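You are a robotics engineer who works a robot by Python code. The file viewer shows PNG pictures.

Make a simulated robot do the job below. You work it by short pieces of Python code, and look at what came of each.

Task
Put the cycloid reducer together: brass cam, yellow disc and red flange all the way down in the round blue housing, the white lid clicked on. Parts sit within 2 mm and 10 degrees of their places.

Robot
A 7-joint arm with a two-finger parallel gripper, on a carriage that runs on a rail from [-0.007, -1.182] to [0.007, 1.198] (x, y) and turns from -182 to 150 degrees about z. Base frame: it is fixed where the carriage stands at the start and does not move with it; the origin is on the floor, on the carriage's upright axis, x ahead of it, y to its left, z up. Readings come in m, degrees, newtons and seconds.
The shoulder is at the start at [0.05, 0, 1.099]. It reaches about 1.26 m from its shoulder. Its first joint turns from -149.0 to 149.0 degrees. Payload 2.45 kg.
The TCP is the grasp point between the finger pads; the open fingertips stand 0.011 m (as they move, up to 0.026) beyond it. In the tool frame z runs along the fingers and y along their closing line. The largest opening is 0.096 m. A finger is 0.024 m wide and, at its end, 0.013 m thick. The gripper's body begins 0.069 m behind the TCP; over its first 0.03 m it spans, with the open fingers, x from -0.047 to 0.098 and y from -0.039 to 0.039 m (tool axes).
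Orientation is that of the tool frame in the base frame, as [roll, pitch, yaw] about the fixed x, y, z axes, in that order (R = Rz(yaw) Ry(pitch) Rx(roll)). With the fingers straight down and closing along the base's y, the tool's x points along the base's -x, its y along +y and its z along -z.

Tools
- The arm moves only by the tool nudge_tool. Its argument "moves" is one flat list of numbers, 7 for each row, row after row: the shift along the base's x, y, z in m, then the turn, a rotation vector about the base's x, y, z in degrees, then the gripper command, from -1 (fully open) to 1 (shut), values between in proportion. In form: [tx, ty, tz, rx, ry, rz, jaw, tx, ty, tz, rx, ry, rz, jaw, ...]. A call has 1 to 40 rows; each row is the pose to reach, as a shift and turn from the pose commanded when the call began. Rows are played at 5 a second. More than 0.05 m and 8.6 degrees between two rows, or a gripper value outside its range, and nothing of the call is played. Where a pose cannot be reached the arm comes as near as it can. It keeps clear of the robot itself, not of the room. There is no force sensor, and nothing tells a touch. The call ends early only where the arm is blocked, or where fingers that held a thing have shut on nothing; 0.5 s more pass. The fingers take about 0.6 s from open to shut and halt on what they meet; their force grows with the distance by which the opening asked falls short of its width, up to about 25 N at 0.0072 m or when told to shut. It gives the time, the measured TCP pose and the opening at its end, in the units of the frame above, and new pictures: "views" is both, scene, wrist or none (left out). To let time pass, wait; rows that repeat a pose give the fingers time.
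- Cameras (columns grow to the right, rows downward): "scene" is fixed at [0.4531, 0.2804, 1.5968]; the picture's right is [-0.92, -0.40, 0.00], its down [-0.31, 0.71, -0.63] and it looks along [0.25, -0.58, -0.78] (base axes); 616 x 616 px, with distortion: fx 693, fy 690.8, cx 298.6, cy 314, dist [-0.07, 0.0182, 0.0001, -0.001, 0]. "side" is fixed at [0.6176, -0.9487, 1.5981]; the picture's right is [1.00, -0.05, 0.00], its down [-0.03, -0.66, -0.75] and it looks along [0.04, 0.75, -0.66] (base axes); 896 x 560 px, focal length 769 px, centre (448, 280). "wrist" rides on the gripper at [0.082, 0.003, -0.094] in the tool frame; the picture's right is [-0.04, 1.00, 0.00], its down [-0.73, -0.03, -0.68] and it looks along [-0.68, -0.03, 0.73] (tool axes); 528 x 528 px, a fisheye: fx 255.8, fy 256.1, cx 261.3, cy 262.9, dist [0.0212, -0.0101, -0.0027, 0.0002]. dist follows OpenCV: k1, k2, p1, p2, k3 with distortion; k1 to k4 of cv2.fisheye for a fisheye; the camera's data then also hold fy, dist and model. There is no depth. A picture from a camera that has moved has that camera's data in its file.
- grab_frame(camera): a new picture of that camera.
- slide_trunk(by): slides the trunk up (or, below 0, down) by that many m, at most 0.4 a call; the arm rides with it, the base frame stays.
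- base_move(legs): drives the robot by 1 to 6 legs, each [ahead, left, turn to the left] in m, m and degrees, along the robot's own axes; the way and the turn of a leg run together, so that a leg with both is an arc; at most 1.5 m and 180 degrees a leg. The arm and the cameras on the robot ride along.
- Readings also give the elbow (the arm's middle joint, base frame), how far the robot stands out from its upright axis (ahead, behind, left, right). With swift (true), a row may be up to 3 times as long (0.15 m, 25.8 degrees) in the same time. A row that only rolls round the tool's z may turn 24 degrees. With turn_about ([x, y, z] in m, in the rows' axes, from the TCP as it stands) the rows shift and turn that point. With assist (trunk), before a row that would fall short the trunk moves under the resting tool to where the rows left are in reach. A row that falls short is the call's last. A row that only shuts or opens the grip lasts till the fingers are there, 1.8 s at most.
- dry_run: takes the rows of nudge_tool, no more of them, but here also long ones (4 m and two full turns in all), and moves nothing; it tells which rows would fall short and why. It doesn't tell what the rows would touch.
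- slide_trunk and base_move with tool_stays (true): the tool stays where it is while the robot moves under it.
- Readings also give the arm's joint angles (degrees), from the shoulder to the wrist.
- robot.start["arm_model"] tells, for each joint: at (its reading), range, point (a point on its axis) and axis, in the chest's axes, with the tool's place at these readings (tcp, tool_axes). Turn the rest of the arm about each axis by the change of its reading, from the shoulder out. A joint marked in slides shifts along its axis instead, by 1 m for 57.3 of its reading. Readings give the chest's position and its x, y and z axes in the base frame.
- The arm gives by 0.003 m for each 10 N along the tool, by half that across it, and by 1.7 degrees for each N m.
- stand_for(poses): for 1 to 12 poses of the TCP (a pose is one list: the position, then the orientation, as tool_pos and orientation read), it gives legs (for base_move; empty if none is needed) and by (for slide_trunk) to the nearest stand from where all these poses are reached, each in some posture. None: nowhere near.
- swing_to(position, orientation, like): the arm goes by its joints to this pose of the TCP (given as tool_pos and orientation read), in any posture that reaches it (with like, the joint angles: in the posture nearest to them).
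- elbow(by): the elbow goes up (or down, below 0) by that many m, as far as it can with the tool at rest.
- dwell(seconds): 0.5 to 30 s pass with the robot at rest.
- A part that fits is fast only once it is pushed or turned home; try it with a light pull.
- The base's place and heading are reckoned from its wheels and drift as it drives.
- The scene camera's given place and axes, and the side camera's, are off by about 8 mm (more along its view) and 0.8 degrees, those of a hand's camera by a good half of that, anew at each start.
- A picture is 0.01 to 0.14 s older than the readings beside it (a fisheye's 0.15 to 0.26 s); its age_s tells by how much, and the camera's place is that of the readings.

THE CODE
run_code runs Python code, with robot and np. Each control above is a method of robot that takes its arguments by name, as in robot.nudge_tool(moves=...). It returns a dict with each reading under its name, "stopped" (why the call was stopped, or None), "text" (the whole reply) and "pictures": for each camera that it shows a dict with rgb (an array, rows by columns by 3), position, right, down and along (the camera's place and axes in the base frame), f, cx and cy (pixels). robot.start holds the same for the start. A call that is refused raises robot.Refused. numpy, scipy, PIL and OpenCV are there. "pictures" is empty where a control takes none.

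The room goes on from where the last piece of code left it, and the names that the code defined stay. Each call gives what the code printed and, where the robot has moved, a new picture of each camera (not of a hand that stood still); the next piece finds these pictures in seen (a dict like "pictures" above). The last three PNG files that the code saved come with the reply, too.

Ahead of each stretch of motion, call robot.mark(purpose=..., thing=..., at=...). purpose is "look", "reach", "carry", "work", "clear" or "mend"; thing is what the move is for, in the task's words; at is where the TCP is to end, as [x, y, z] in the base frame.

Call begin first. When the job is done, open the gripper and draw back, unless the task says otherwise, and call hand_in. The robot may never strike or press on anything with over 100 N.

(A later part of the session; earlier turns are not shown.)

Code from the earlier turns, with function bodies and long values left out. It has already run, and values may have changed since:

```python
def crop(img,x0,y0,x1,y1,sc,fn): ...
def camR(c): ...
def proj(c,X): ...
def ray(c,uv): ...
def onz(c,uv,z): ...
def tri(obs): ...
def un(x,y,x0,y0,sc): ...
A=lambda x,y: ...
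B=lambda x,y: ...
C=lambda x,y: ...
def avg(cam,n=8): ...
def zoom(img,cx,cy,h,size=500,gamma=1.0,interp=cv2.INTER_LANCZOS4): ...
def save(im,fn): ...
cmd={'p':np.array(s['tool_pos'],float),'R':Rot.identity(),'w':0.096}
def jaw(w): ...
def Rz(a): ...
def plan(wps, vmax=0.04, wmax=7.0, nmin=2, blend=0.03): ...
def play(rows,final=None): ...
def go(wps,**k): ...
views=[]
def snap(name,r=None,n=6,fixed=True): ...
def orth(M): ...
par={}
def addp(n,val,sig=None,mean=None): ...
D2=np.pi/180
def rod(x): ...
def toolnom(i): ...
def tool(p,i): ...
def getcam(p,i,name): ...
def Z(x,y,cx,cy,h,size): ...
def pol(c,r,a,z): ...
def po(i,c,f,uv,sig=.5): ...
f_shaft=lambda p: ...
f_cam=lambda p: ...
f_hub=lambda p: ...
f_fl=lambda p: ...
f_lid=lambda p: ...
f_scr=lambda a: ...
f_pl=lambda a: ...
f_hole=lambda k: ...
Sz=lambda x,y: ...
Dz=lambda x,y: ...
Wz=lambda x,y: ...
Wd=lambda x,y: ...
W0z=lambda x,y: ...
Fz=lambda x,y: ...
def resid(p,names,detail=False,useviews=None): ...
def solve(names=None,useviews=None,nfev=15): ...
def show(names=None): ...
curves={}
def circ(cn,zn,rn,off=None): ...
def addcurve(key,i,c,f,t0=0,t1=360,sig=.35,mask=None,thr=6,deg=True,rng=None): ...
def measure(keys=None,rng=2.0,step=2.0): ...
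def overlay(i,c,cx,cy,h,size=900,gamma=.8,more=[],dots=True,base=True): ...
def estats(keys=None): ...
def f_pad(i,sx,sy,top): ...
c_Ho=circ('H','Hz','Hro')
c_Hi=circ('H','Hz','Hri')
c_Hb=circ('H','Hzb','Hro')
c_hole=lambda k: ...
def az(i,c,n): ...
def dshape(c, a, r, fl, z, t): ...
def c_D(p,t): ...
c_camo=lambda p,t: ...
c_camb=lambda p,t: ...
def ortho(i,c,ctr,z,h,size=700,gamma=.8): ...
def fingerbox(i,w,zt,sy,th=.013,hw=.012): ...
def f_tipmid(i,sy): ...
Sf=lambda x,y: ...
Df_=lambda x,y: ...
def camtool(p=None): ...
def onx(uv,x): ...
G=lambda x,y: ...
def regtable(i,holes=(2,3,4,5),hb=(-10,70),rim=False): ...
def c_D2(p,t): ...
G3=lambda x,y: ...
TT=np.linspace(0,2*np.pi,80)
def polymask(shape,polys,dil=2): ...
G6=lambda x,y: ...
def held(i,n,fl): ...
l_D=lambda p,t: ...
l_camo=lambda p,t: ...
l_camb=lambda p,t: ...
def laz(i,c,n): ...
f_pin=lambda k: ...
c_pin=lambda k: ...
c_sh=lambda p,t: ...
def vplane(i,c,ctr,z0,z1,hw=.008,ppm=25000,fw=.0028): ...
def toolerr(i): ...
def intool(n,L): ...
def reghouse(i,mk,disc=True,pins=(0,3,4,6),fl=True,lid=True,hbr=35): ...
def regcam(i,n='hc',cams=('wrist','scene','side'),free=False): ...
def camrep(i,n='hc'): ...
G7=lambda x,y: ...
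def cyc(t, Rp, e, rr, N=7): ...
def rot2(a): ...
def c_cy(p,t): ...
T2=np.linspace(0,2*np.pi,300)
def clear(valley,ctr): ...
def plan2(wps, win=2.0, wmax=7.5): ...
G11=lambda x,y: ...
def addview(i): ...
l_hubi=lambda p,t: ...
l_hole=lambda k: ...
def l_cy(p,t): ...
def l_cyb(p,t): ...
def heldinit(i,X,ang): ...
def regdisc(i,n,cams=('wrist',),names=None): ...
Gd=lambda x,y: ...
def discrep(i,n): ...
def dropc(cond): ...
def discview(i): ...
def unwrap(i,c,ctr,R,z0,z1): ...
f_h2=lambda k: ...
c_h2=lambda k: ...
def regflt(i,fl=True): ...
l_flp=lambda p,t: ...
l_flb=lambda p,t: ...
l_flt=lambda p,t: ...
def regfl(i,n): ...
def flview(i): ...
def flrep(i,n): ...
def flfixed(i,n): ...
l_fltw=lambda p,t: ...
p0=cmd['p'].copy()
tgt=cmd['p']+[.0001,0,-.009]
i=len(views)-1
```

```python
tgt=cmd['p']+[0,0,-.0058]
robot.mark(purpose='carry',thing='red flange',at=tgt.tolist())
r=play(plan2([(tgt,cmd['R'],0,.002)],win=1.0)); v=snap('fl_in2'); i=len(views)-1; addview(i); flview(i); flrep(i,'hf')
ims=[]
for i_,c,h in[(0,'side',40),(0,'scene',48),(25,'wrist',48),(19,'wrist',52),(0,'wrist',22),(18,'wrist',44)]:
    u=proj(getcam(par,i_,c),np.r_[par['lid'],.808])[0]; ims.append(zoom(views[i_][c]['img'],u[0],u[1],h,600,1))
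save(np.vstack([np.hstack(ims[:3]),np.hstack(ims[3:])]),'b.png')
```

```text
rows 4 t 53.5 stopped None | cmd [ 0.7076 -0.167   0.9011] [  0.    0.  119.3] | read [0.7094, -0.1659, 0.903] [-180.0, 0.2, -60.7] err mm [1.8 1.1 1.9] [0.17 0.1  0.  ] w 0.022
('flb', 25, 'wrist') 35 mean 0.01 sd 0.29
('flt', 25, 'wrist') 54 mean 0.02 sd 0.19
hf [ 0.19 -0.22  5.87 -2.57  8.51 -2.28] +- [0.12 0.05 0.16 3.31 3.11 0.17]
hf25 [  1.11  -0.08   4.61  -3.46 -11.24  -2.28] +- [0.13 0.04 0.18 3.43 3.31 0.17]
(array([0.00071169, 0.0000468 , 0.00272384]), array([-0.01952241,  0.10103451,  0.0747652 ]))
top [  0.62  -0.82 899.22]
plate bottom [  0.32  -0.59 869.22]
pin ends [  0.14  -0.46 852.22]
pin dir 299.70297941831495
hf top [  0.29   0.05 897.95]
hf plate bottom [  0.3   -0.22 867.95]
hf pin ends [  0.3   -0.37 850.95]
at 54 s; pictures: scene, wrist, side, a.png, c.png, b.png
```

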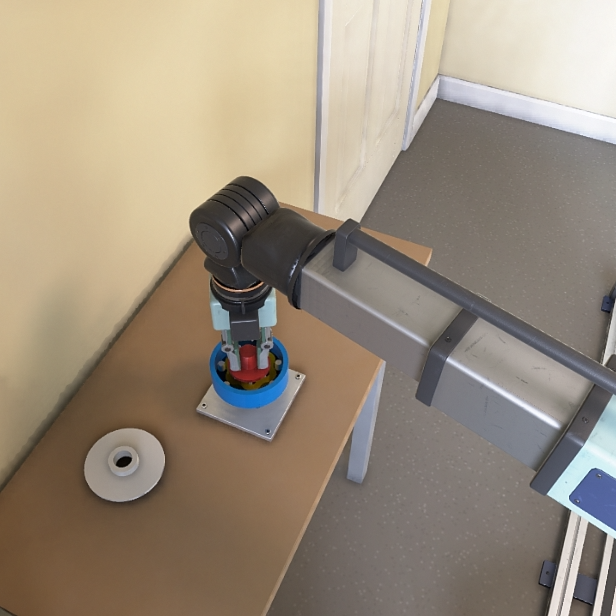

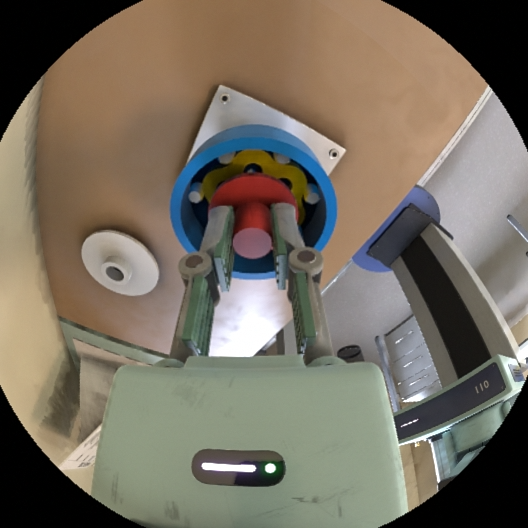

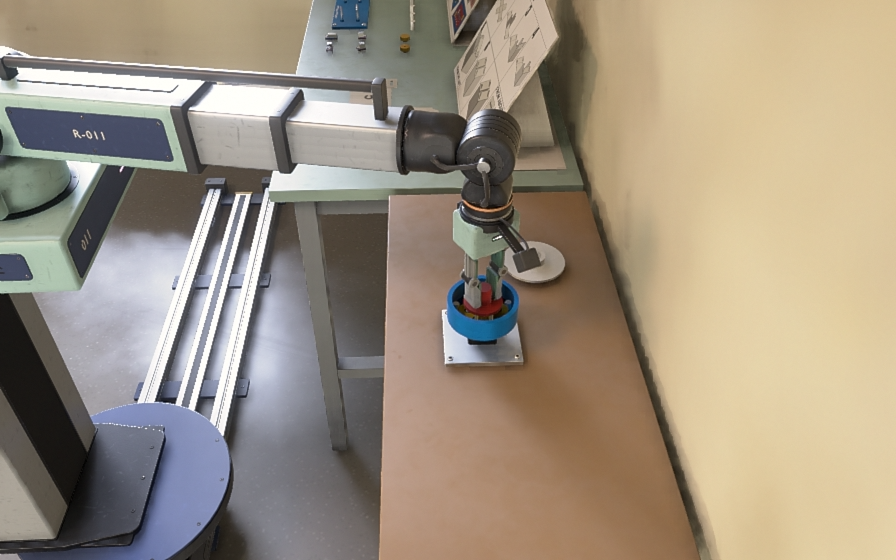

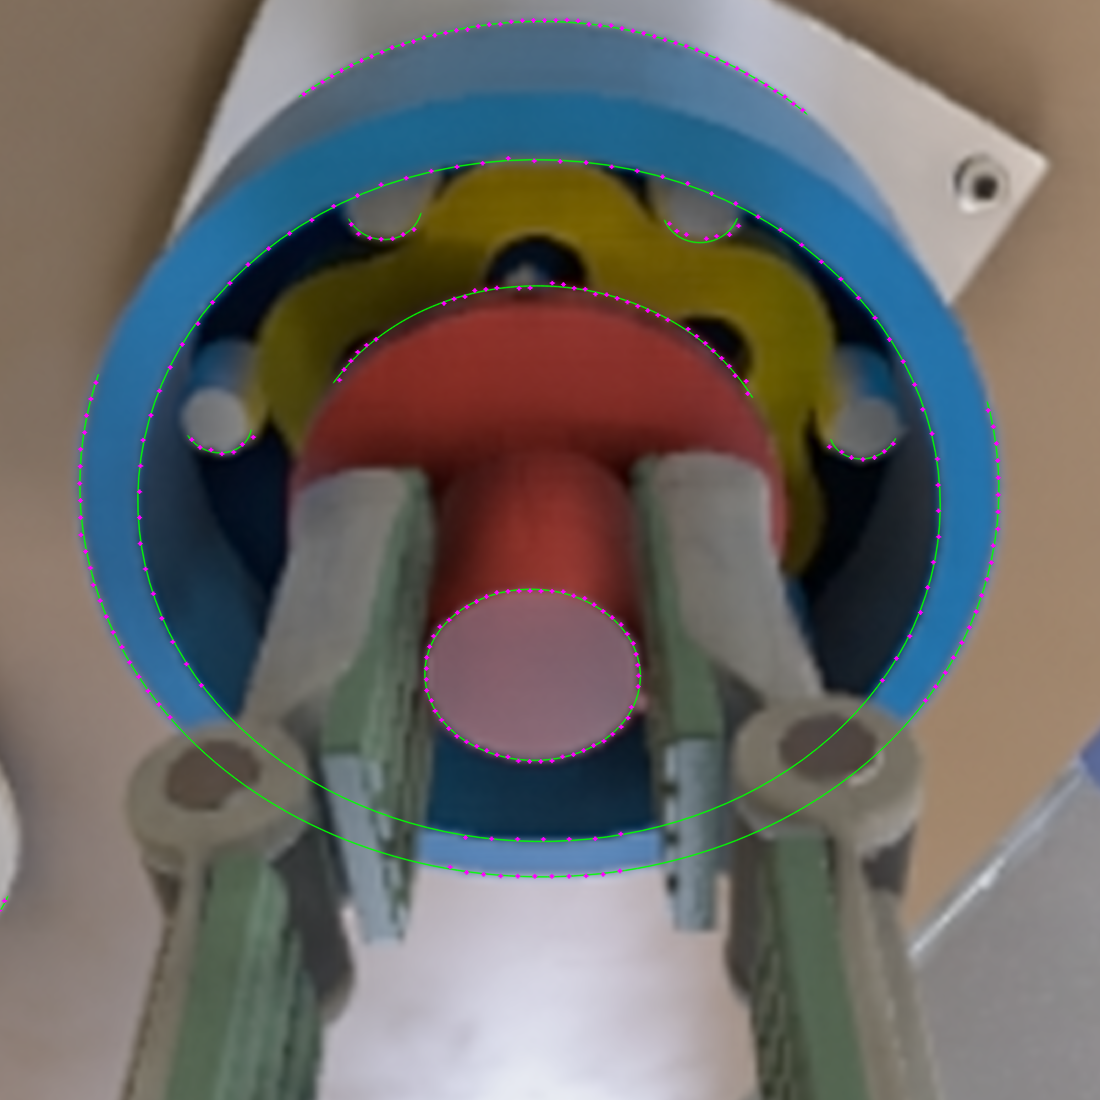

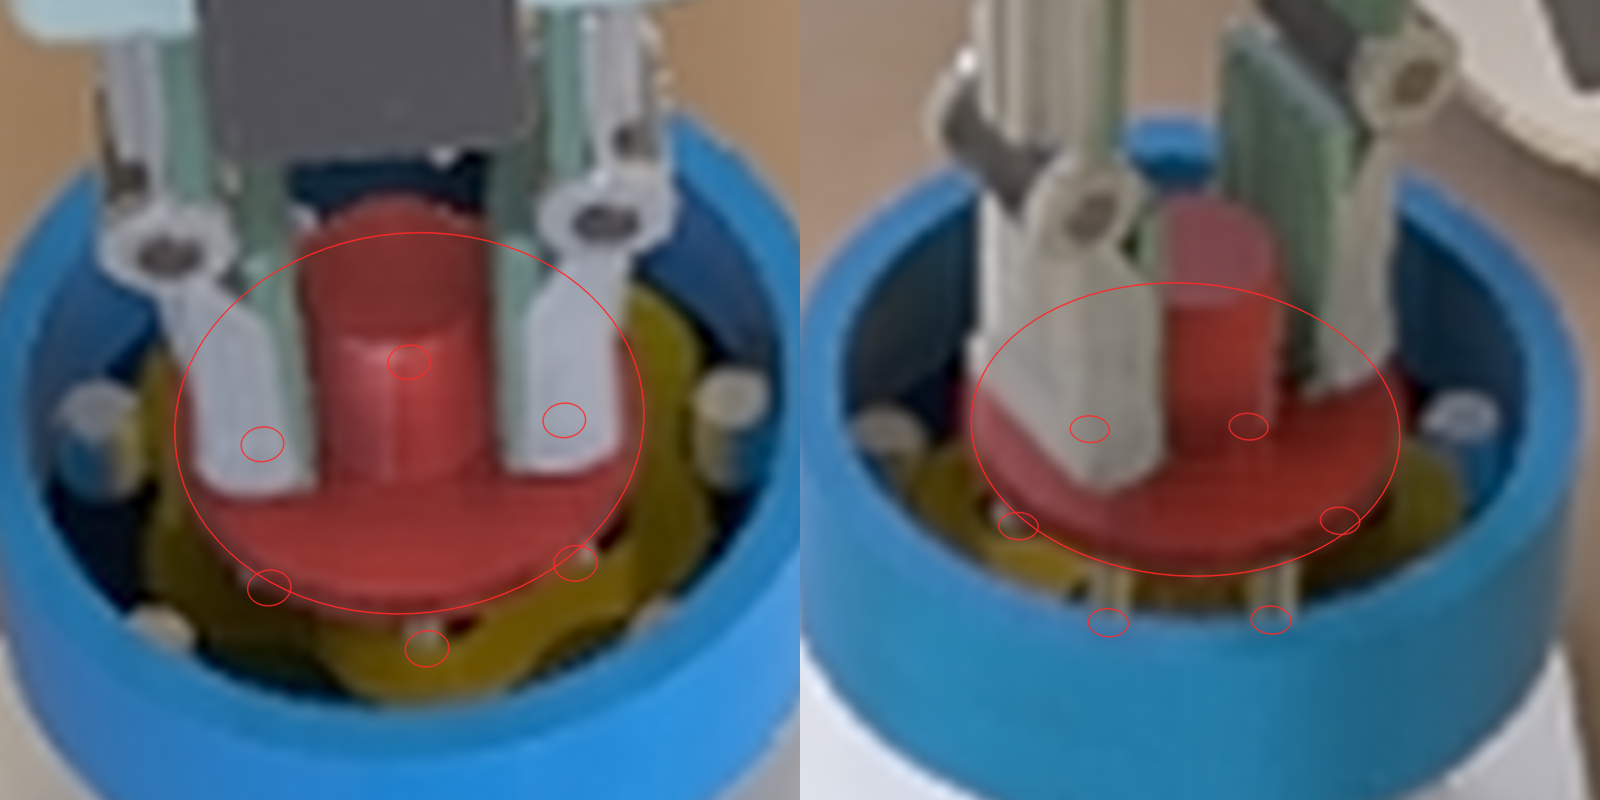

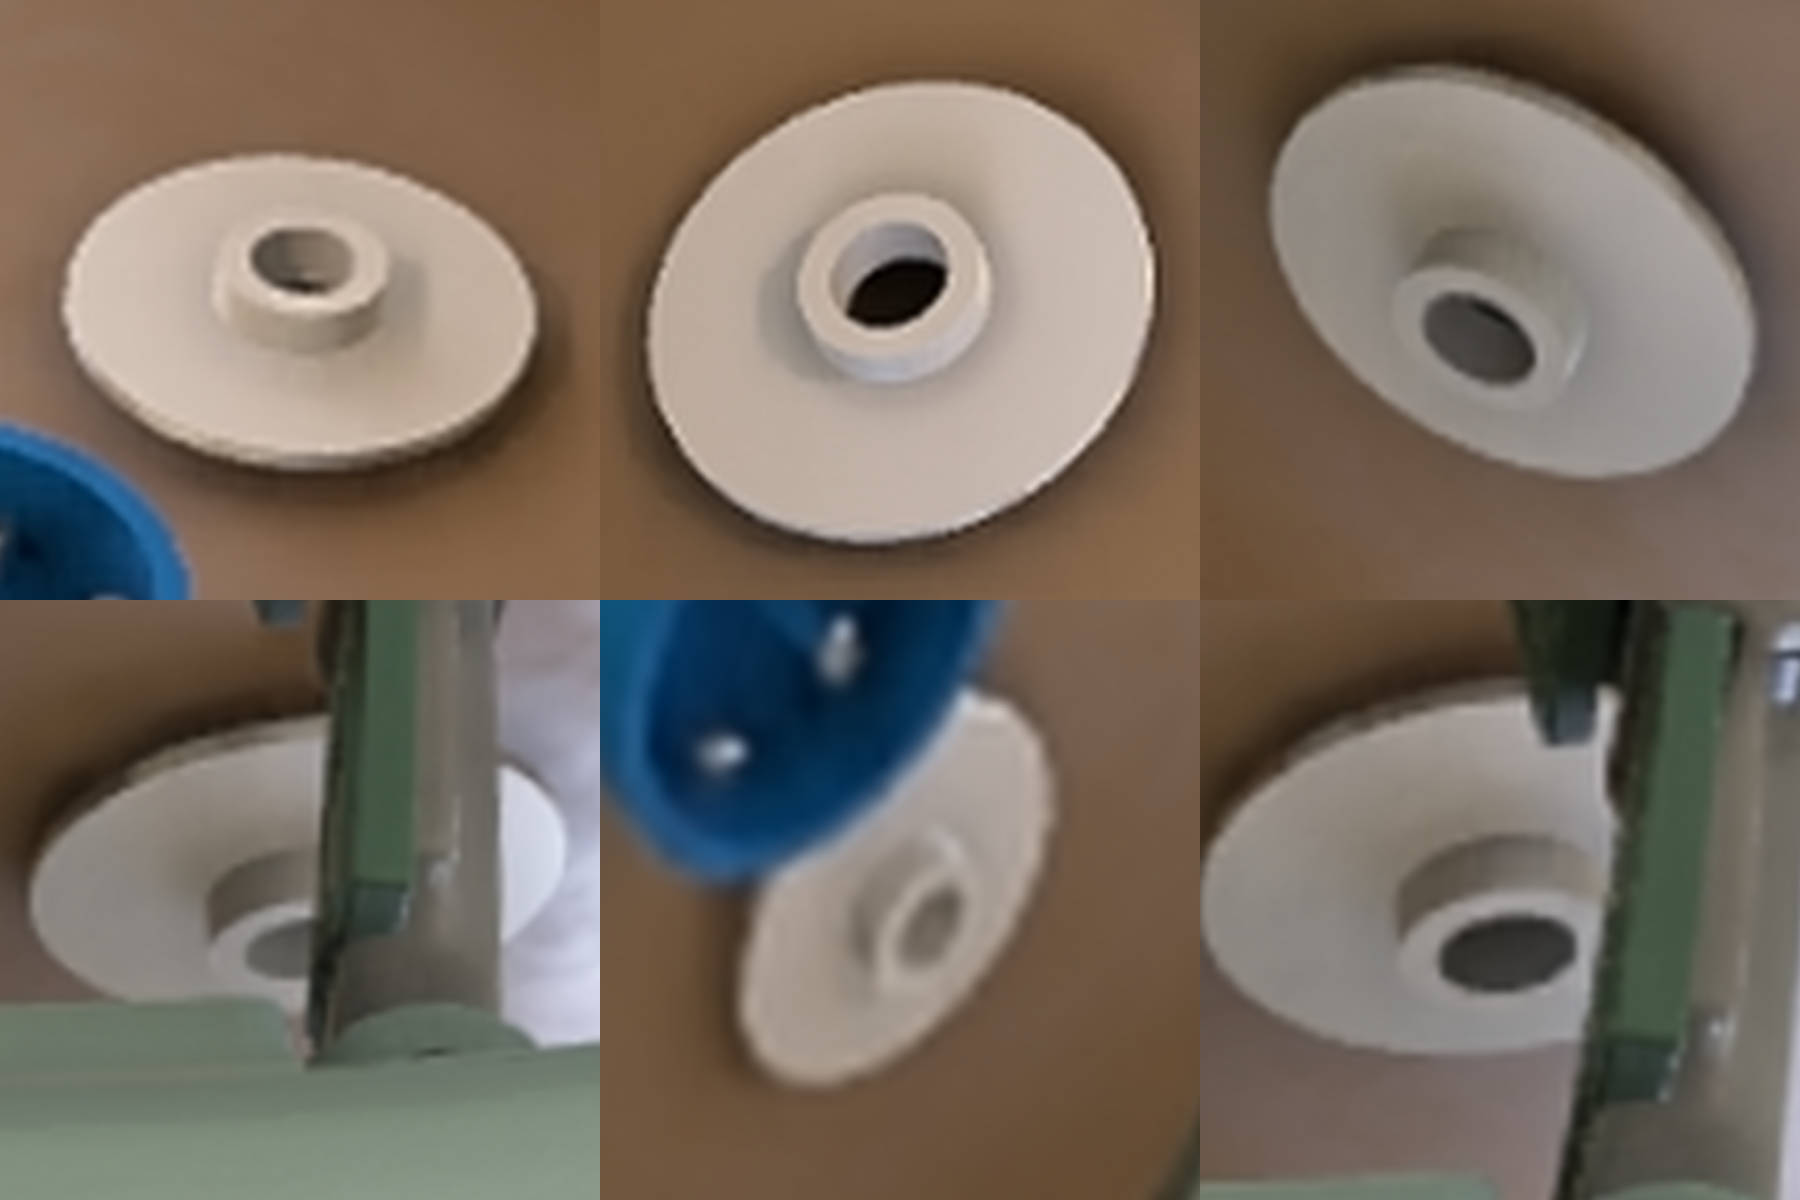

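```python
addp('lidri',.0115); addp('lidro',.018); addp('lidbz',.8037)
c_lidi=circ('lid','lidhz','lidri'); c_lido=circ('lid','lidhz','lidro'); c_lidb=circ('lid','lidbz','lidr'); c_lid=circ('lid','lidz','lidr')
ks=[]
for i_,c in[(0,'side'),(0,'scene'),(25,'wrist'),(21,'wrist'),(18,'wrist')]:
    a=az(i_,c,'lid'); addcurve('lidi',i_,c,c_lidi); addcurve('lido',i_,c,c_lido,a-50,a+50,thr=4); ks+=[('lidi',i_,c),('lido',i_,c)]
    if i_!=18: addcurve('lidb',i_,c,c_lidb,a-40,a+40,sig=.6); ks.append(('lidb',i_,c))
for rg in(1.5,1): measure(ks,rng=rg); solve(['lid','lidz','lidr','lidri','lidro','lidhz','lidbz'])
show(['lid','lidz','lidr','lidri','lidro','lidhz','lidbz'])
p0=cmd['p'].copy(); Rl=cmd['R']
robot.mark(purpose='clear',thing='red flange',at=(p0+[0,0,.042]).tolist())
cmd['w']=.036
r=play(np.vstack([[0,0,0,0,0,0,jaw(.036)],plan2([(p0+[0,0,.012],Rl,.040,.006),(p0+[0,0,.042],Rl,.052,.012)],win=1.5)]))
v=snap('fl_done'); addview(len(views)-1)
tgt=np.r_[par['lid'],par['lidz'][0]+.0254+.0035]; q=tgt-[-.0004,-.0005,.0003]
robot.mark(purpose='reach',thing='white lid',at=tgt.tolist())
r=play(plan2([([.772,-.062,.940],Rl,.064,.03),([q[0],q[1],.900],Rl,.064,.024),([q[0],q[1],.866],Rl,.064,.014),(q,Rl,.060,.007)]))
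v=snap('lid_pre'); i=len(views)-1; addview(i); print(i)
m=[c_lid(par,TT),c_lidi(par,TT),c_lido(par,TT)]
save(overlay(i,'wrist',255,215,95,1000,more=m),'a.png')
m=[pol(par['H'],par['flpr'][0],TT,.8732),pol(par['H'],par['flr'][0],TT,.8982)]
save(np.hstack([overlay(i,'scene',248,367,42,600,more=m),overlay(i,'side',484,305,42,600,more=m),overlay(i-1,'wrist',255,200,70,600)]),'c.png')
```

```text
lid [805.96  -4.65] +- [0.03 0.05]
lidz [807.77] +- [0.07]
lidr [50.13] +- [0.05]
lidri [11.49] +- [0.05]
lidro [18.05] +- [0.1]
lidhz [818.92] +- [0.07]
lidbz [803.72] +- [0.14]
rows 8 t 55.8 stopped None | cmd [ 0.7076 -0.167   0.9431] [  0.    0.  119.3] | read [0.7082, -0.1653, 0.9425] [-180.0, 0.1, -60.7] err mm [ 0.6  1.7 -0.6] [0.09 0.05 0.  ] w 0.0504
rows 17 t 59.8 stopped None | cmd [ 0.8064 -0.0042  0.8364] [  0.    0.  119.3] | read [0.8072, -0.0019, 0.8361] [180.0, -0.1, -60.6] err mm [ 0.8  2.3 -0.3] [-0.09 -0.05  0.1 ] w 0.0595
27
at 60 s; pictures: scene, wrist, side, a.png, c.png
```

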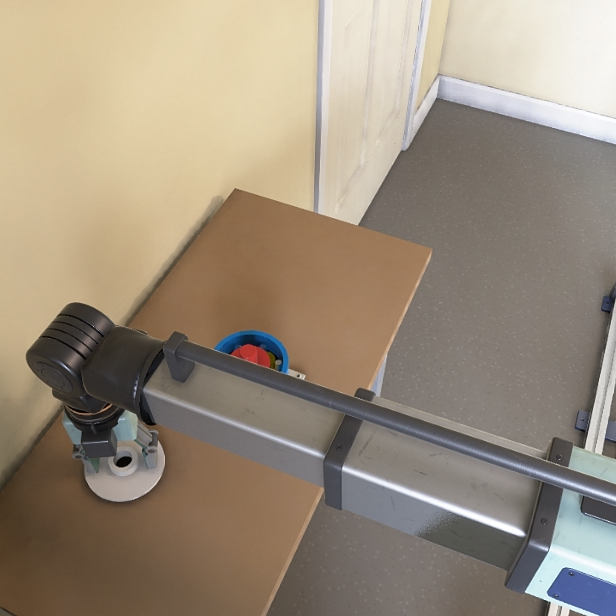

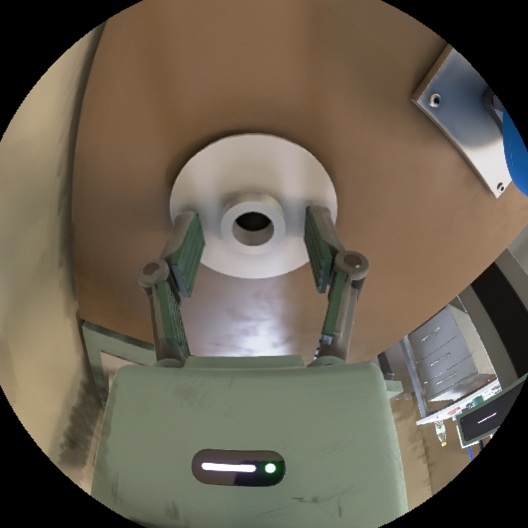

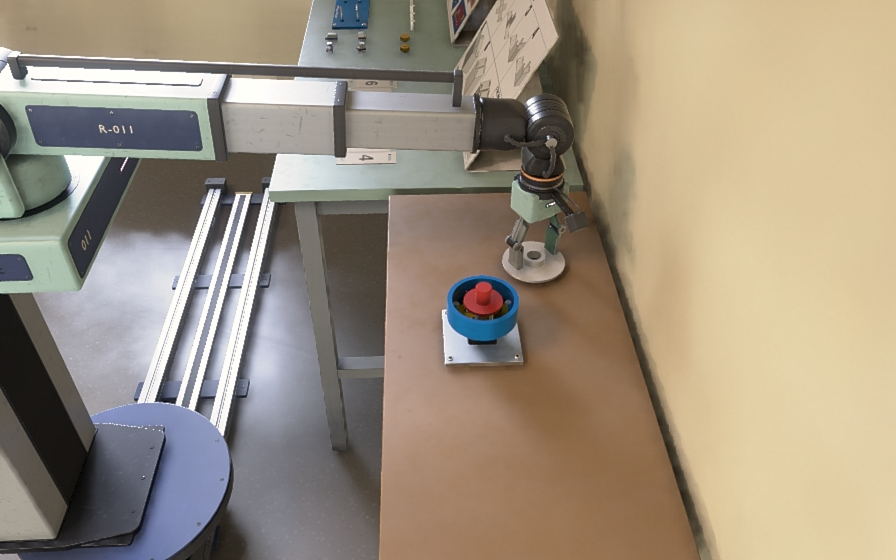

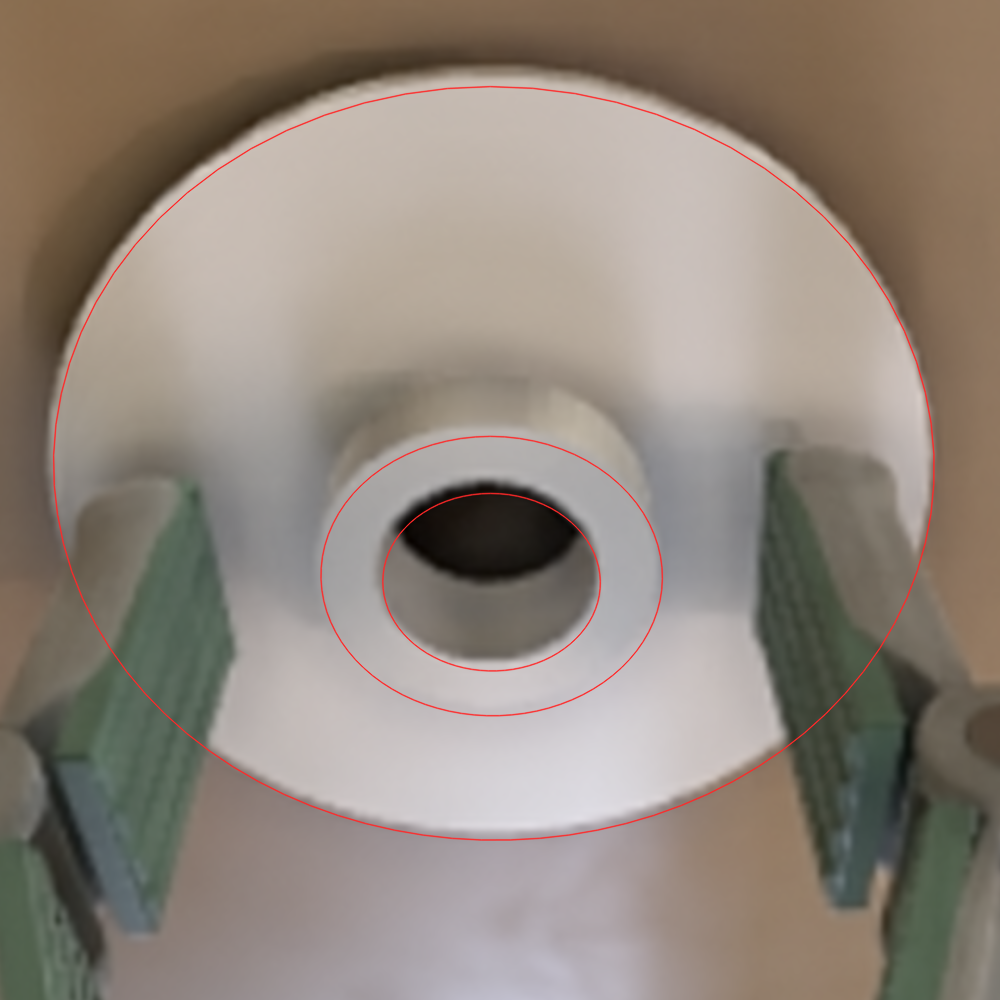

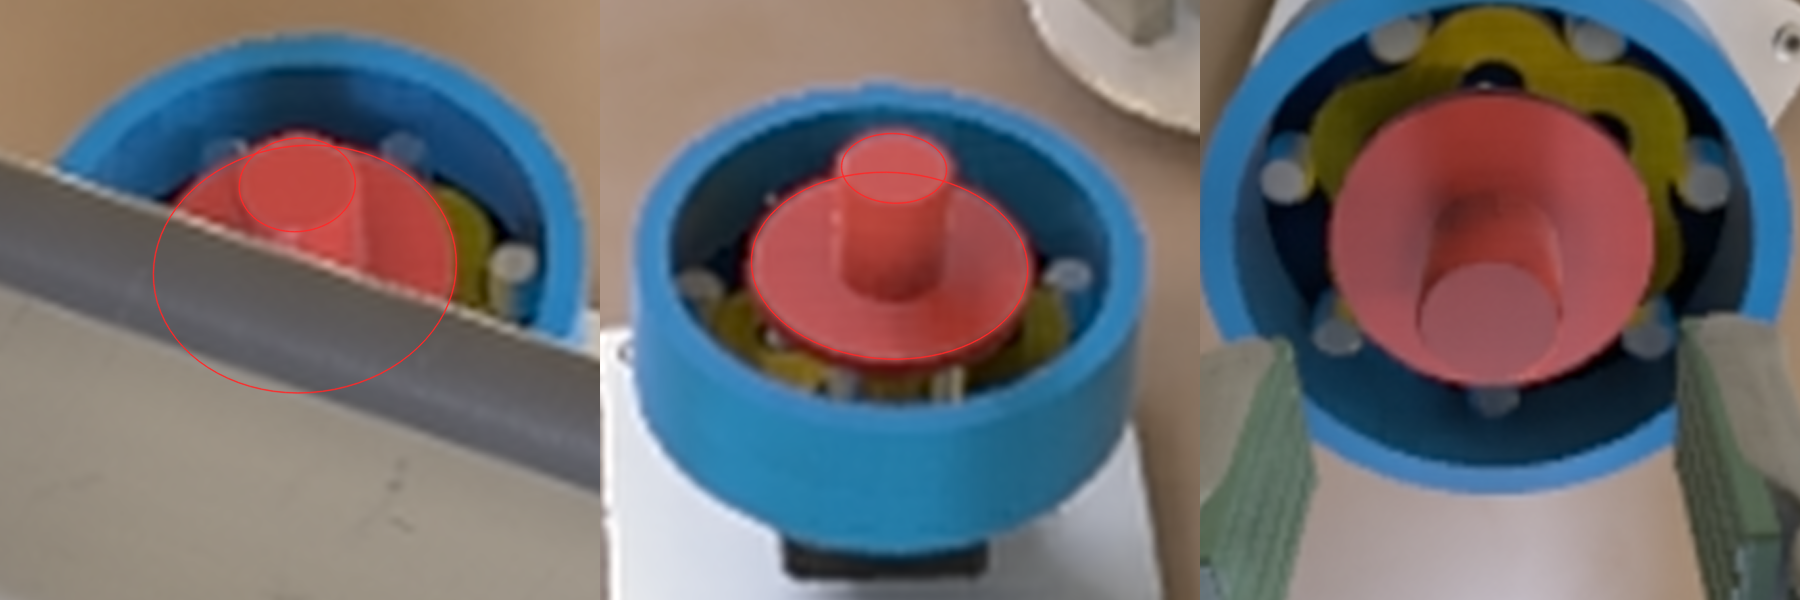

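```python
i=27; a=az(i,'wrist','lid')
addcurve('lidi',i,'wrist',c_lidi); addcurve('lid',i,'wrist',c_lid,a+135,a+225); addcurve('lidb',i,'wrist',c_lidb,a-40,a+40); addcurve('lidL',i,'wrist',c_lid,a+58,a+76); addcurve('lidR',i,'wrist',c_lid,a-76,a-58)
po(i,'wrist',f_scr(45),(437,102.5),1.0)
ks=[k for k in curves if k[1]==i]
for rg in(3.5,1.25): measure(ks,rng=rg); solve(['v27'],useviews=[i])
solve(['v27','lid','lidz','lidr','lidri','lidhz','lidbz']); show(['v27','lid','lidz','lidr','lidri','lidhz','lidbz']); estats(ks)
t,Rt=tool(par,i); print(toolerr(i),'lid hub top in tool',Rt.T@(f_lid(par)-t)*1e3,(f_lid(par)-t)*1e3)
# seated flange
mk26=polymask((528,528),[[(183,209),(210,207),(214,240),(203,295),(195,360),(155,360),(146,262),(172,250)],[(295,203),(322,202),(332,245),(358,252),(350,360),(308,360),(303,290),(294,240)]])
reghouse(26,mk26,disc=False,pins=(),fl=False)
addp('f2',par['H']); addp('f2t',par['H']); addp('f2z',.8732)
c_f2p=circ('f2','f2z','flpr'); c_f2t=lambda p,t:pol(p['f2t'],p['flrw'][0],t,p['f2z'][0]+p['flz'][0]-p['flpz'][0])
a=az(26,'wrist','H'); addcurve('f2p',26,'wrist',c_f2p,a-155,a+155); addcurve('f2t',26,'wrist',c_f2t,thr=4)
a=az(27,'side','H'); addcurve('f2p',27,'side',c_f2p,a-150,a+150); addcurve('f2t',27,'side',c_f2t,a+100,a+260)
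ks=[k for k in curves if k[0] in('f2p','f2t')]
for rg in(2,1.25): measure(ks,rng=rg); solve(['f2','f2t','f2z'],useviews=[26,27])
print((par['f2']-par['H'])*1e3,(par['f2t']-par['H'])*1e3,par['f2z']); estats(ks)
```

```text
v27 [-0.67  0.42  0.69  2.46  2.23  3.15] +- [0.07 0.07 0.11 1.48 1.62 2.96]
lid [805.96  -4.65] +- [0.03 0.05]
lidz [807.77] +- [0.07]
lidr [50.13] +- [0.04]
lidri [11.62] +- [0.03]
lidhz [818.87] +- [0.06]
lidbz [803.89] +- [0.13]
('lidi', 27, 'wrist') 59 mean 0.06 sd 0.17
('lid', 27, 'wrist') 54 mean -0.00 sd 0.18
('lidb', 27, 'wrist') 62 mean -0.15 sd 0.46
('lidL', 27, 'wrist') 12 mean 0.24 sd 0.14
('lidR', 27, 'wrist') 11 mean 0.10 sd 0.13
(array([-0.00057648,  0.00008418,  0.00019008]), array([-0.03327199,  0.11206064,  0.30500149])) lid hub top in tool [ 0.60189295  0.09777465 17.69326081] [  0.17775797  -0.58198598 -17.69330403]
[ 0.5857811 -0.6803873] [ 0.58406452 -0.32701073] [0.87404723]
('f2p', 26, 'wrist') 90 mean 0.14 sd 0.24
('f2t', 26, 'wrist') 42 mean 0.15 sd 0.53
('f2p', 27, 'side') 41 mean 0.33 sd 0.26
('f2t', 27, 'side') 9 mean -0.04 sd 0.21
at 60 s; pictures: none, as the robot has not moved
```

```python
r=play([[.0002,-.0005,-.0012,0,0,0,jaw(.050)],[.0002,-.0006,-.002,0,0,0,jaw(.041)],[.0002,-.0006,-.002,0,0,0,1]])
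v=snap('lid_grip'); i=len(views)-1; addview(i)
l_lidi=lambda p,t:pol([0,0],p['lidri'][0],t,0); l_lid=lambda p,t:pol([0,0],p['lidr'][0],t,p['lidz'][0]-p['lidhz'][0]); l_lidb=lambda p,t:pol([0,0],p['lidr'][0],t,p['lidbz'][0]-p['lidhz'][0])
addp('hl',[0,0,.0157,0,0,0],[.001,.001,.001,.7*D2,.7*D2,.01*D2])
def reglid(i,n,bore=(0,360)):
    a=laz(i,'wrist',n); c='wrist'
    addcurve('Li',i,c,held(i,n,l_lidi),*bore); addcurve('Lf',i,c,held(i,n,l_lid),a+152,a+208); addcurve('Lb',i,c,held(i,n,l_lidb),a-40,a+40,sig=.6); addcurve('LL',i,c,held(i,n,l_lid),a+58,a+108); addcurve('LR',i,c,held(i,n,l_lid),a-108,a-58)
    ks=[k for k in curves if k[1]==i and k[0][0]=='L']
    for rg in(2.5,1.25): measure(ks,rng=rg); solve([n],useviews=[i])
    estats(ks); show([n])
reglid(i,'hl')
save(overlay(i,'wrist',255,215,95,1000),'a.png')
```

```text
rows 3 t 60.8 stopped None | cmd [ 0.8066 -0.0048  0.8344] [  0.    0.  119.3] | read [0.8071, -0.0031, 0.8353] [-179.9, -0.1, -60.6] err mm [0.5 1.7 0.9] [-0.04 -0.14  0.1 ] w 0.0359
('Li', 28, 'wrist') 59 mean 0.02 sd 0.16
('Lf', 28, 'wrist') 34 mean -0.01 sd 0.17
('Lb', 28, 'wrist') 65 mean -0.20 sd 0.42
('LL', 28, 'wrist') 31 mean 0.09 sd 0.14
('LR', 28, 'wrist') 31 mean 0.05 sd 0.15
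hl [-0.04 -0.1  16.86 -0.54 -0.29  0.  ] +- [0.04 0.04 0.06 1.62 1.29 0.17]
at 61 s; pictures: scene, wrist, side, a.png
```

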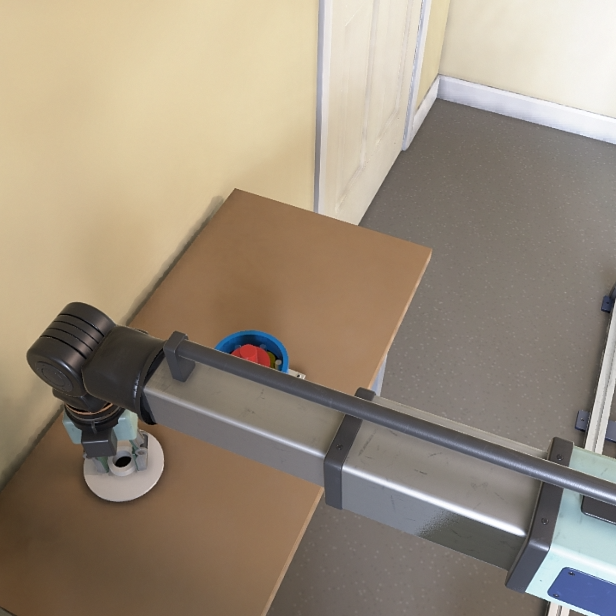

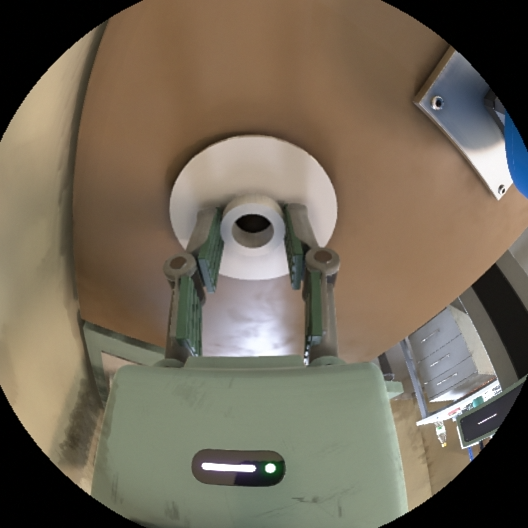

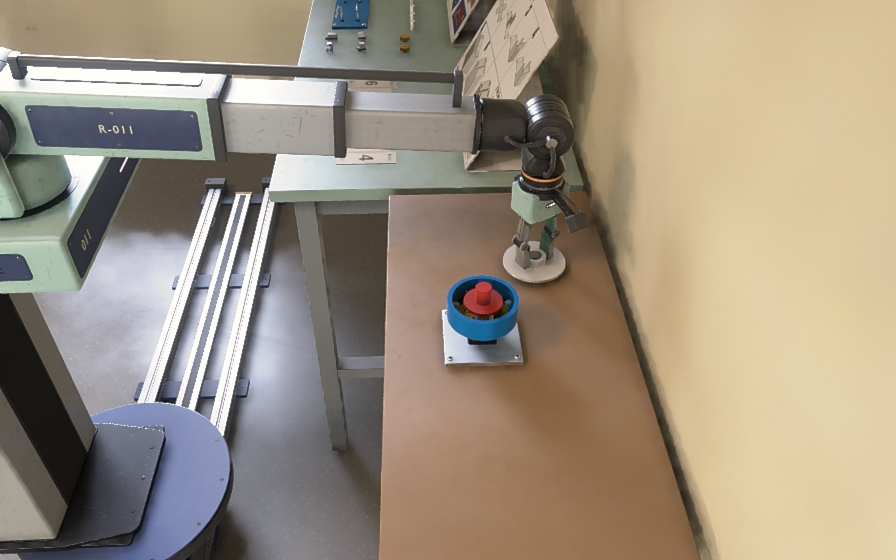

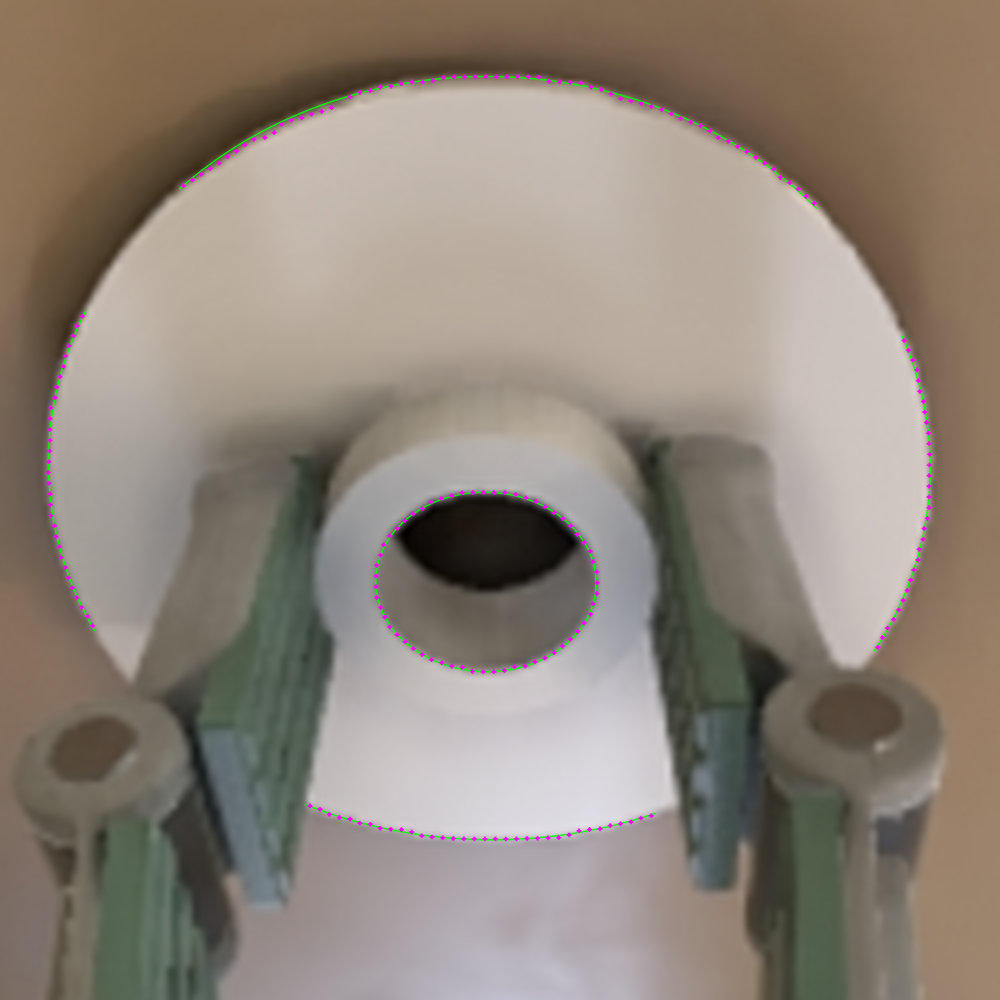

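```python
p0=cmd['p'].copy(); tgt=np.r_[par['H']+[.0002,-.0001],.9362]; q=tgt-[.0005,0,.0016]
wps=[(p0+[0,0,.012],Rl,0,.010),([p0[0]-.008,p0[1]-.014,.925],Rl,0,.024),([.775,-.056,.962],Rl,0,.028),([q[0]+.008,q[1]+.013,.962],Rl,0,.028),([q[0],q[1],.953],Rl,0,.011),(q,Rl,0,.005)]
robot.mark(purpose='carry',thing='white lid',at=tgt.tolist())
r=play(plan2(wps)); v=snap('lid_over'); i=len(views)-1; addview(i)
addp('hl29',par['hl'],[.001,.001,.001,2*D2,2*D2,.01*D2]); reglid(i,'hl29')
m=[c_Hb(par,TT),c_Ho(par,TT),c_Hi(par,TT),f_scr(225)(par),f_scr(315)(par),np.array([f_pl(a)(par) for a in(135,225,315,45)])]
save(overlay(i,'wrist',255,185,115,1150,more=m),'a.png')
m=[held(i,'hl29',l_lid)(par,TT),held(i,'hl29',l_lidi)(par,TT)]
save(np.hstack([overlay(i,'scene',248,362,55,800,more=m),overlay(i,'side',484,300,55,800,more=m)]),'c.png')
```

```text
rows 18 t 64.8 stopped None | cmd [ 0.7079 -0.1672  0.9346] [  0.    0.  119.3] | read [0.7084, -0.1678, 0.9339] [179.9, 0.0, -60.6] err mm [ 0.5 -0.6 -0.7] [-0.05  0.09  0.1 ] w 0.0359
('Li', 29, 'wrist') 59 mean 0.02 sd 0.15
('Lf', 29, 'wrist') 34 mean -0.01 sd 0.17
('Lb', 29, 'wrist') 66 mean 0.01 sd 0.18
('LL', 29, 'wrist') 31 mean -0.00 sd 0.15
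('LR', 29, 'wrist') 31 mean -0.01 sd 0.14
hl29 [ 0.04 -0.1  16.86 -0.54 -0.67  0.  ] +- [0.04 0.04 0.06 1.63 1.29 0.17]
at 65 s; pictures: scene, wrist, side, a.png, c.png
```

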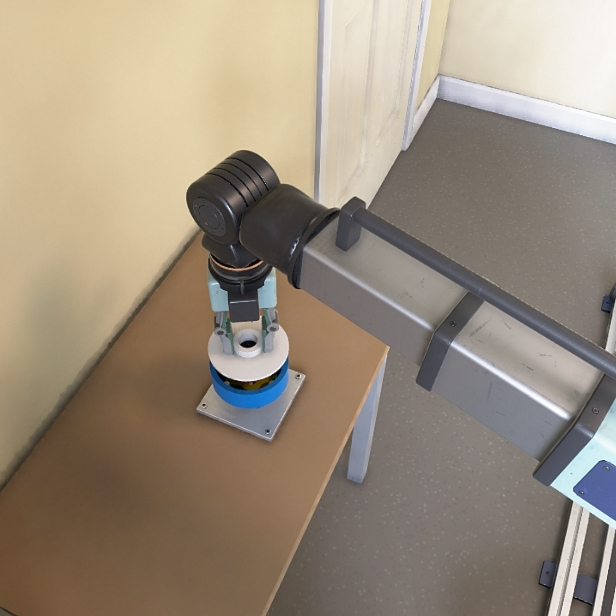

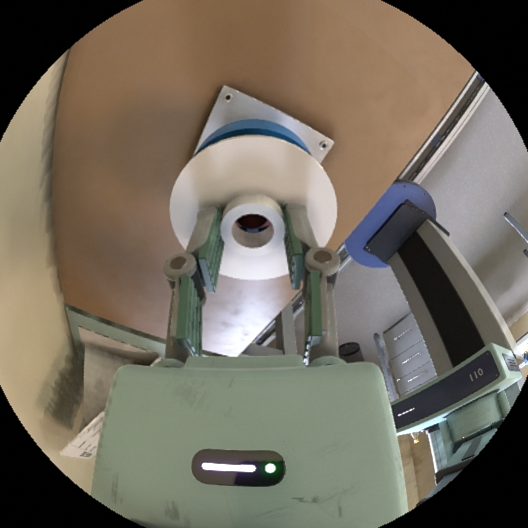

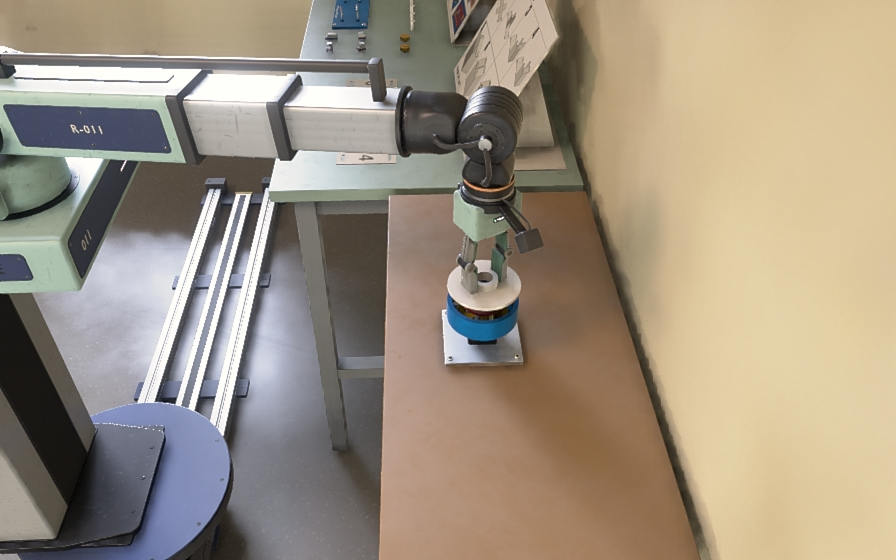

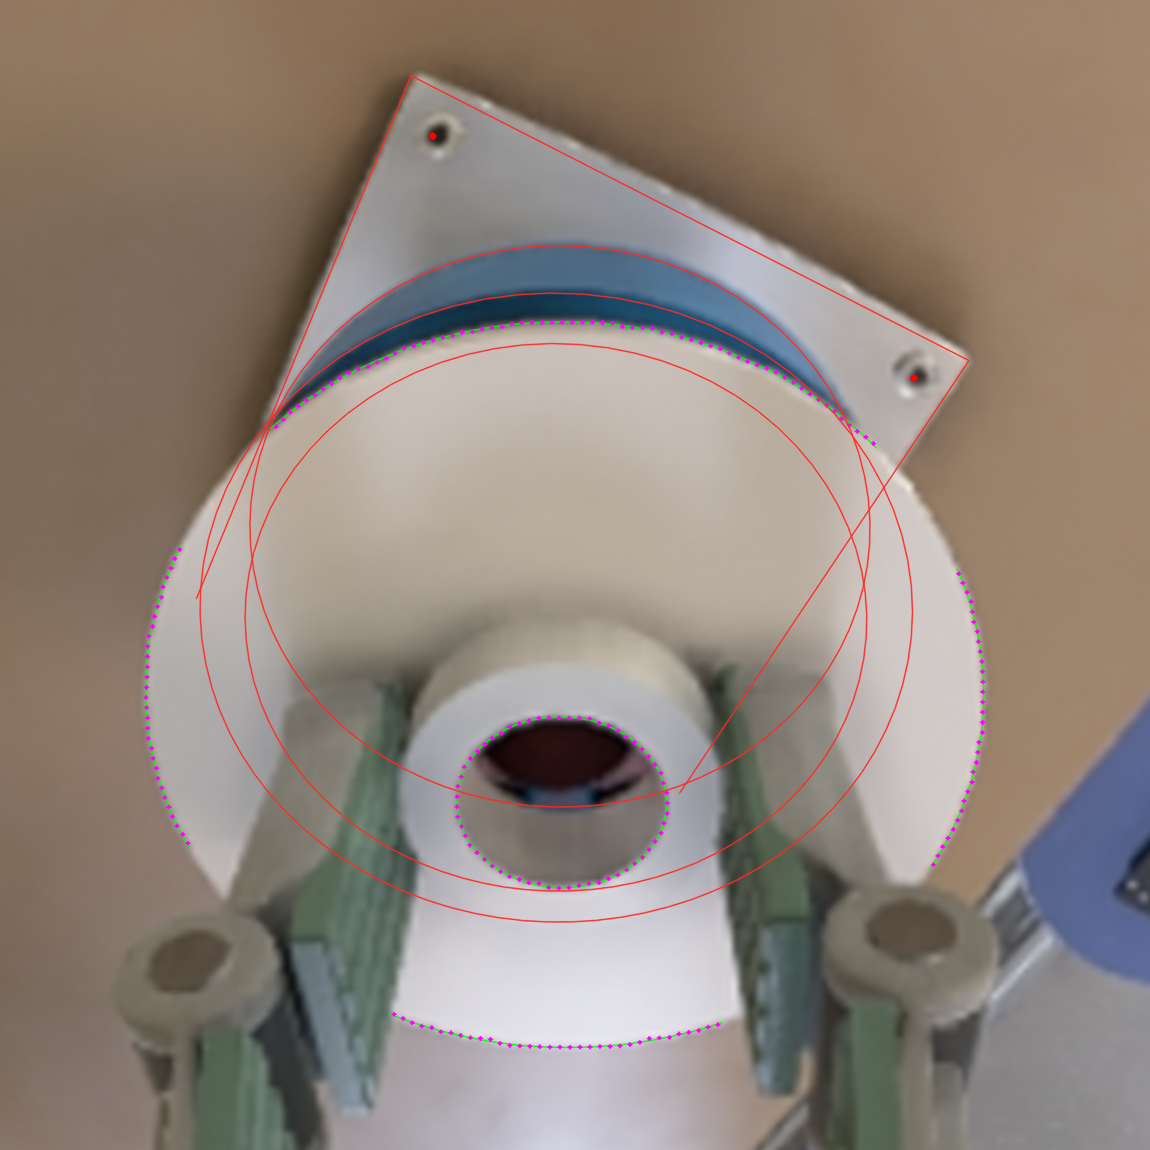

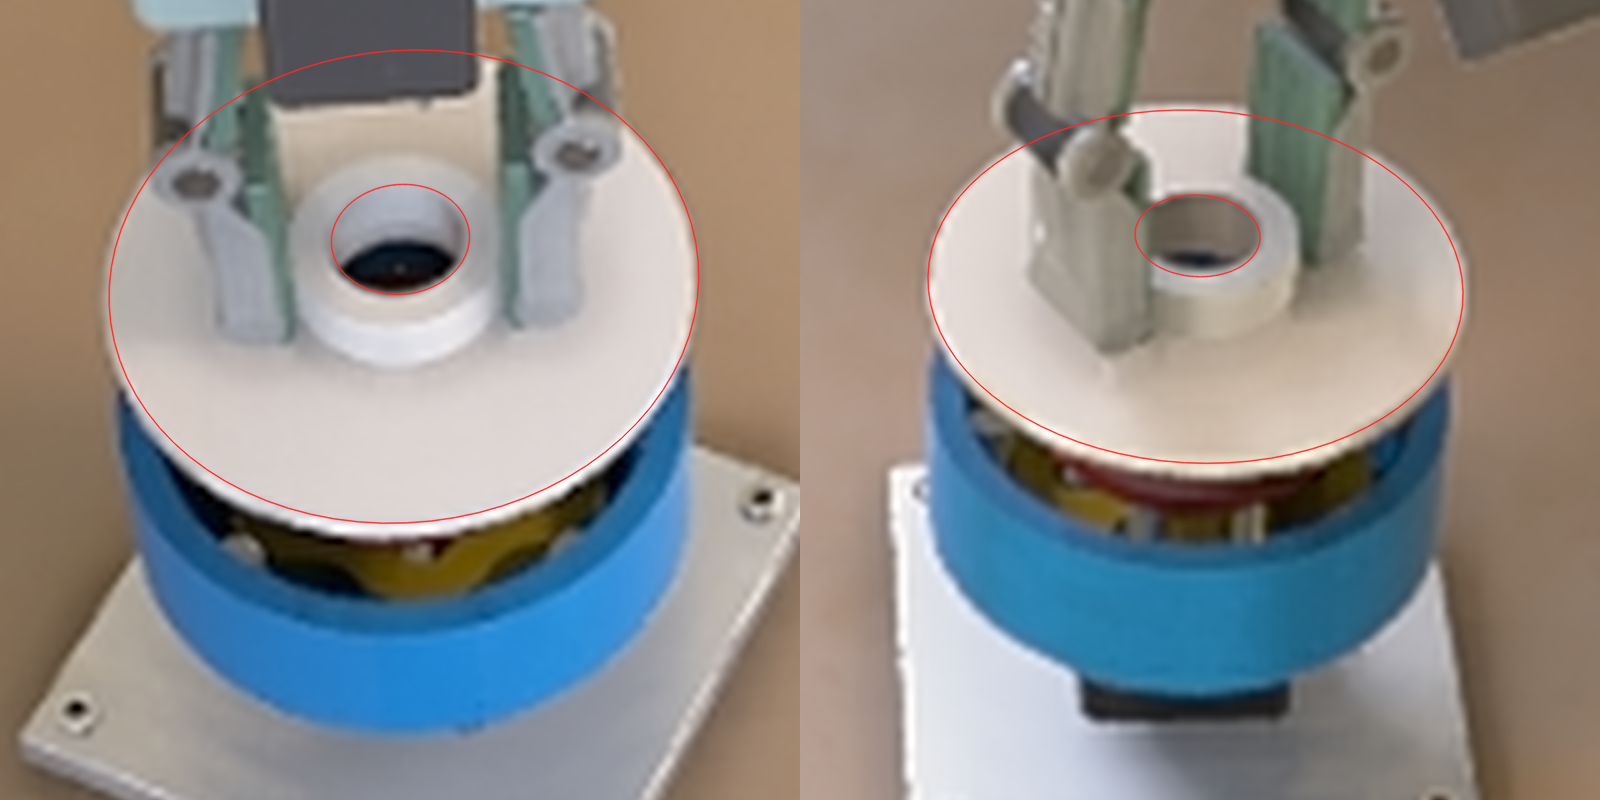

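```python
# screw sockets as landmarks, learnt from the well-registered views at this yaw
addp('sA',f_scr(225)(par),[.001,.001,.0003]); addp('sB',f_scr(315)(par),[.001,.001,.0003]); addp('skr',.0023)
c_sk=lambda n:(lambda p,t:pol(p[n],p['skr'][0],t,p[n][2]))
ks=[]
for i_ in range(21,27):
    for n in('sA','sB'): addcurve(n,i_,'wrist',c_sk(n),sig=.35); ks.append((n,i_,'wrist'))
for rg in(1.25,1): measure(ks,rng=rg,step=1); solve(['sA','sB','skr'],useviews=range(21,27))
show(['sA','sB','skr'])
def lidview(i,n,pics=True):
    a=az(i,'wrist','H'); mk=polymask((528,528),[proj(getcam(par,i,'wrist'),held(i,n,f)(par,T2)) for f in(l_lid,l_lidb)],dil=2)
    addcurve('Hb',i,'wrist',c_Hb,a-45,a+45,mask=mk)
    for s_ in('sA','sB'): addcurve(s_,i,'wrist',c_sk(s_),rng=1.25)
    for c in('scene','side'):
        a=laz(i,c,n); addcurve('Lb',i,c,held(i,n,l_lidb),a-60,a+60,sig=.5); addcurve('LL',i,c,held(i,n,l_lid),a+85,a+115); addcurve('LR',i,c,held(i,n,l_lid),a-120,a-85)
        addcurve('Li',i,c,held(i,n,l_lidi),a-50,a+50,sig=.5)
    ks=[k for k in curves if k[1]==i]
    for rg in(2.5,1.5,1.25): measure(ks,rng=rg,step=1.5); solve(['v%d'%i,n],useviews=[i])
    print(toolerr(i)); t,Rt=tool(par,i); ax=Rt@rod(par[n][3:])@[0,0,-1]
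    print('lid underside - rim centre, mm',((t+Rt@intool(n,[0,0,par['lidbz'][0]-par['lidhz'][0]])-np.r_[par['H'],par['Hz']])*1e3).round(2),'axis tilt deg',(ax[:2]/D2).round(2))
    if pics:
        save(overlay(i,'wrist',255,190,115,1000),'a.png')
        save(np.hstack([overlay(i,'scene',248,367,55,800,dots=False),overlay(i,'side',484,305,55,800,dots=False)]),'c.png')
    return ks
estats(lidview(29,'hl29'))
```

```text
sA [ 660.61 -213.6   808.36] +- [0.13 0.07 0.29]
sB [ 754.86 -214.28  808.33] +- [0.05 0.06 0.3 ]
skr [1.85] +- [0.02]
(array([ 0.00048657, -0.00233616, -0.00002209]), array([-0.0237728 ,  0.13531277,  0.04448392]))
lid underside - rim centre, mm [ 0.21 -2.43 26.56] axis tilt deg [ 0.17 -0.02]
('Li', 29, 'wrist') 79 mean 0.02 sd 0.15
('Lf', 29, 'wrist') 45 mean -0.02 sd 0.18
('Lb', 29, 'wrist') 88 mean 0.01 sd 0.17
('LL', 29, 'wrist') 42 mean -0.01 sd 0.15
('LR', 29, 'wrist') 41 mean 0.01 sd 0.15
('Hb', 29, 'wrist') 71 mean 0.01 sd 0.11
('sA', 29, 'wrist') 8 mean -0.12 sd 0.21
('sB', 29, 'wrist') 9 mean -0.05 sd 0.21
('Lb', 29, 'scene') 54 mean 0.03 sd 0.11
('LL', 29, 'scene') 11 mean -0.05 sd 0.12
('LR', 29, 'scene') 13 mean 0.02 sd 0.10
('Li', 29, 'scene') 10 mean -0.10 sd 0.05
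('Lb', 29, 'side') 47 mean 0.11 sd 0.13
('LL', 29, 'side') 8 mean 0.15 sd 0.10
('LR', 29, 'side') 10 mean 0.08 sd 0.13
('Li', 29, 'side') 9 mean -0.35 sd 0.07
at 65 s; pictures: a.png, c.png
```

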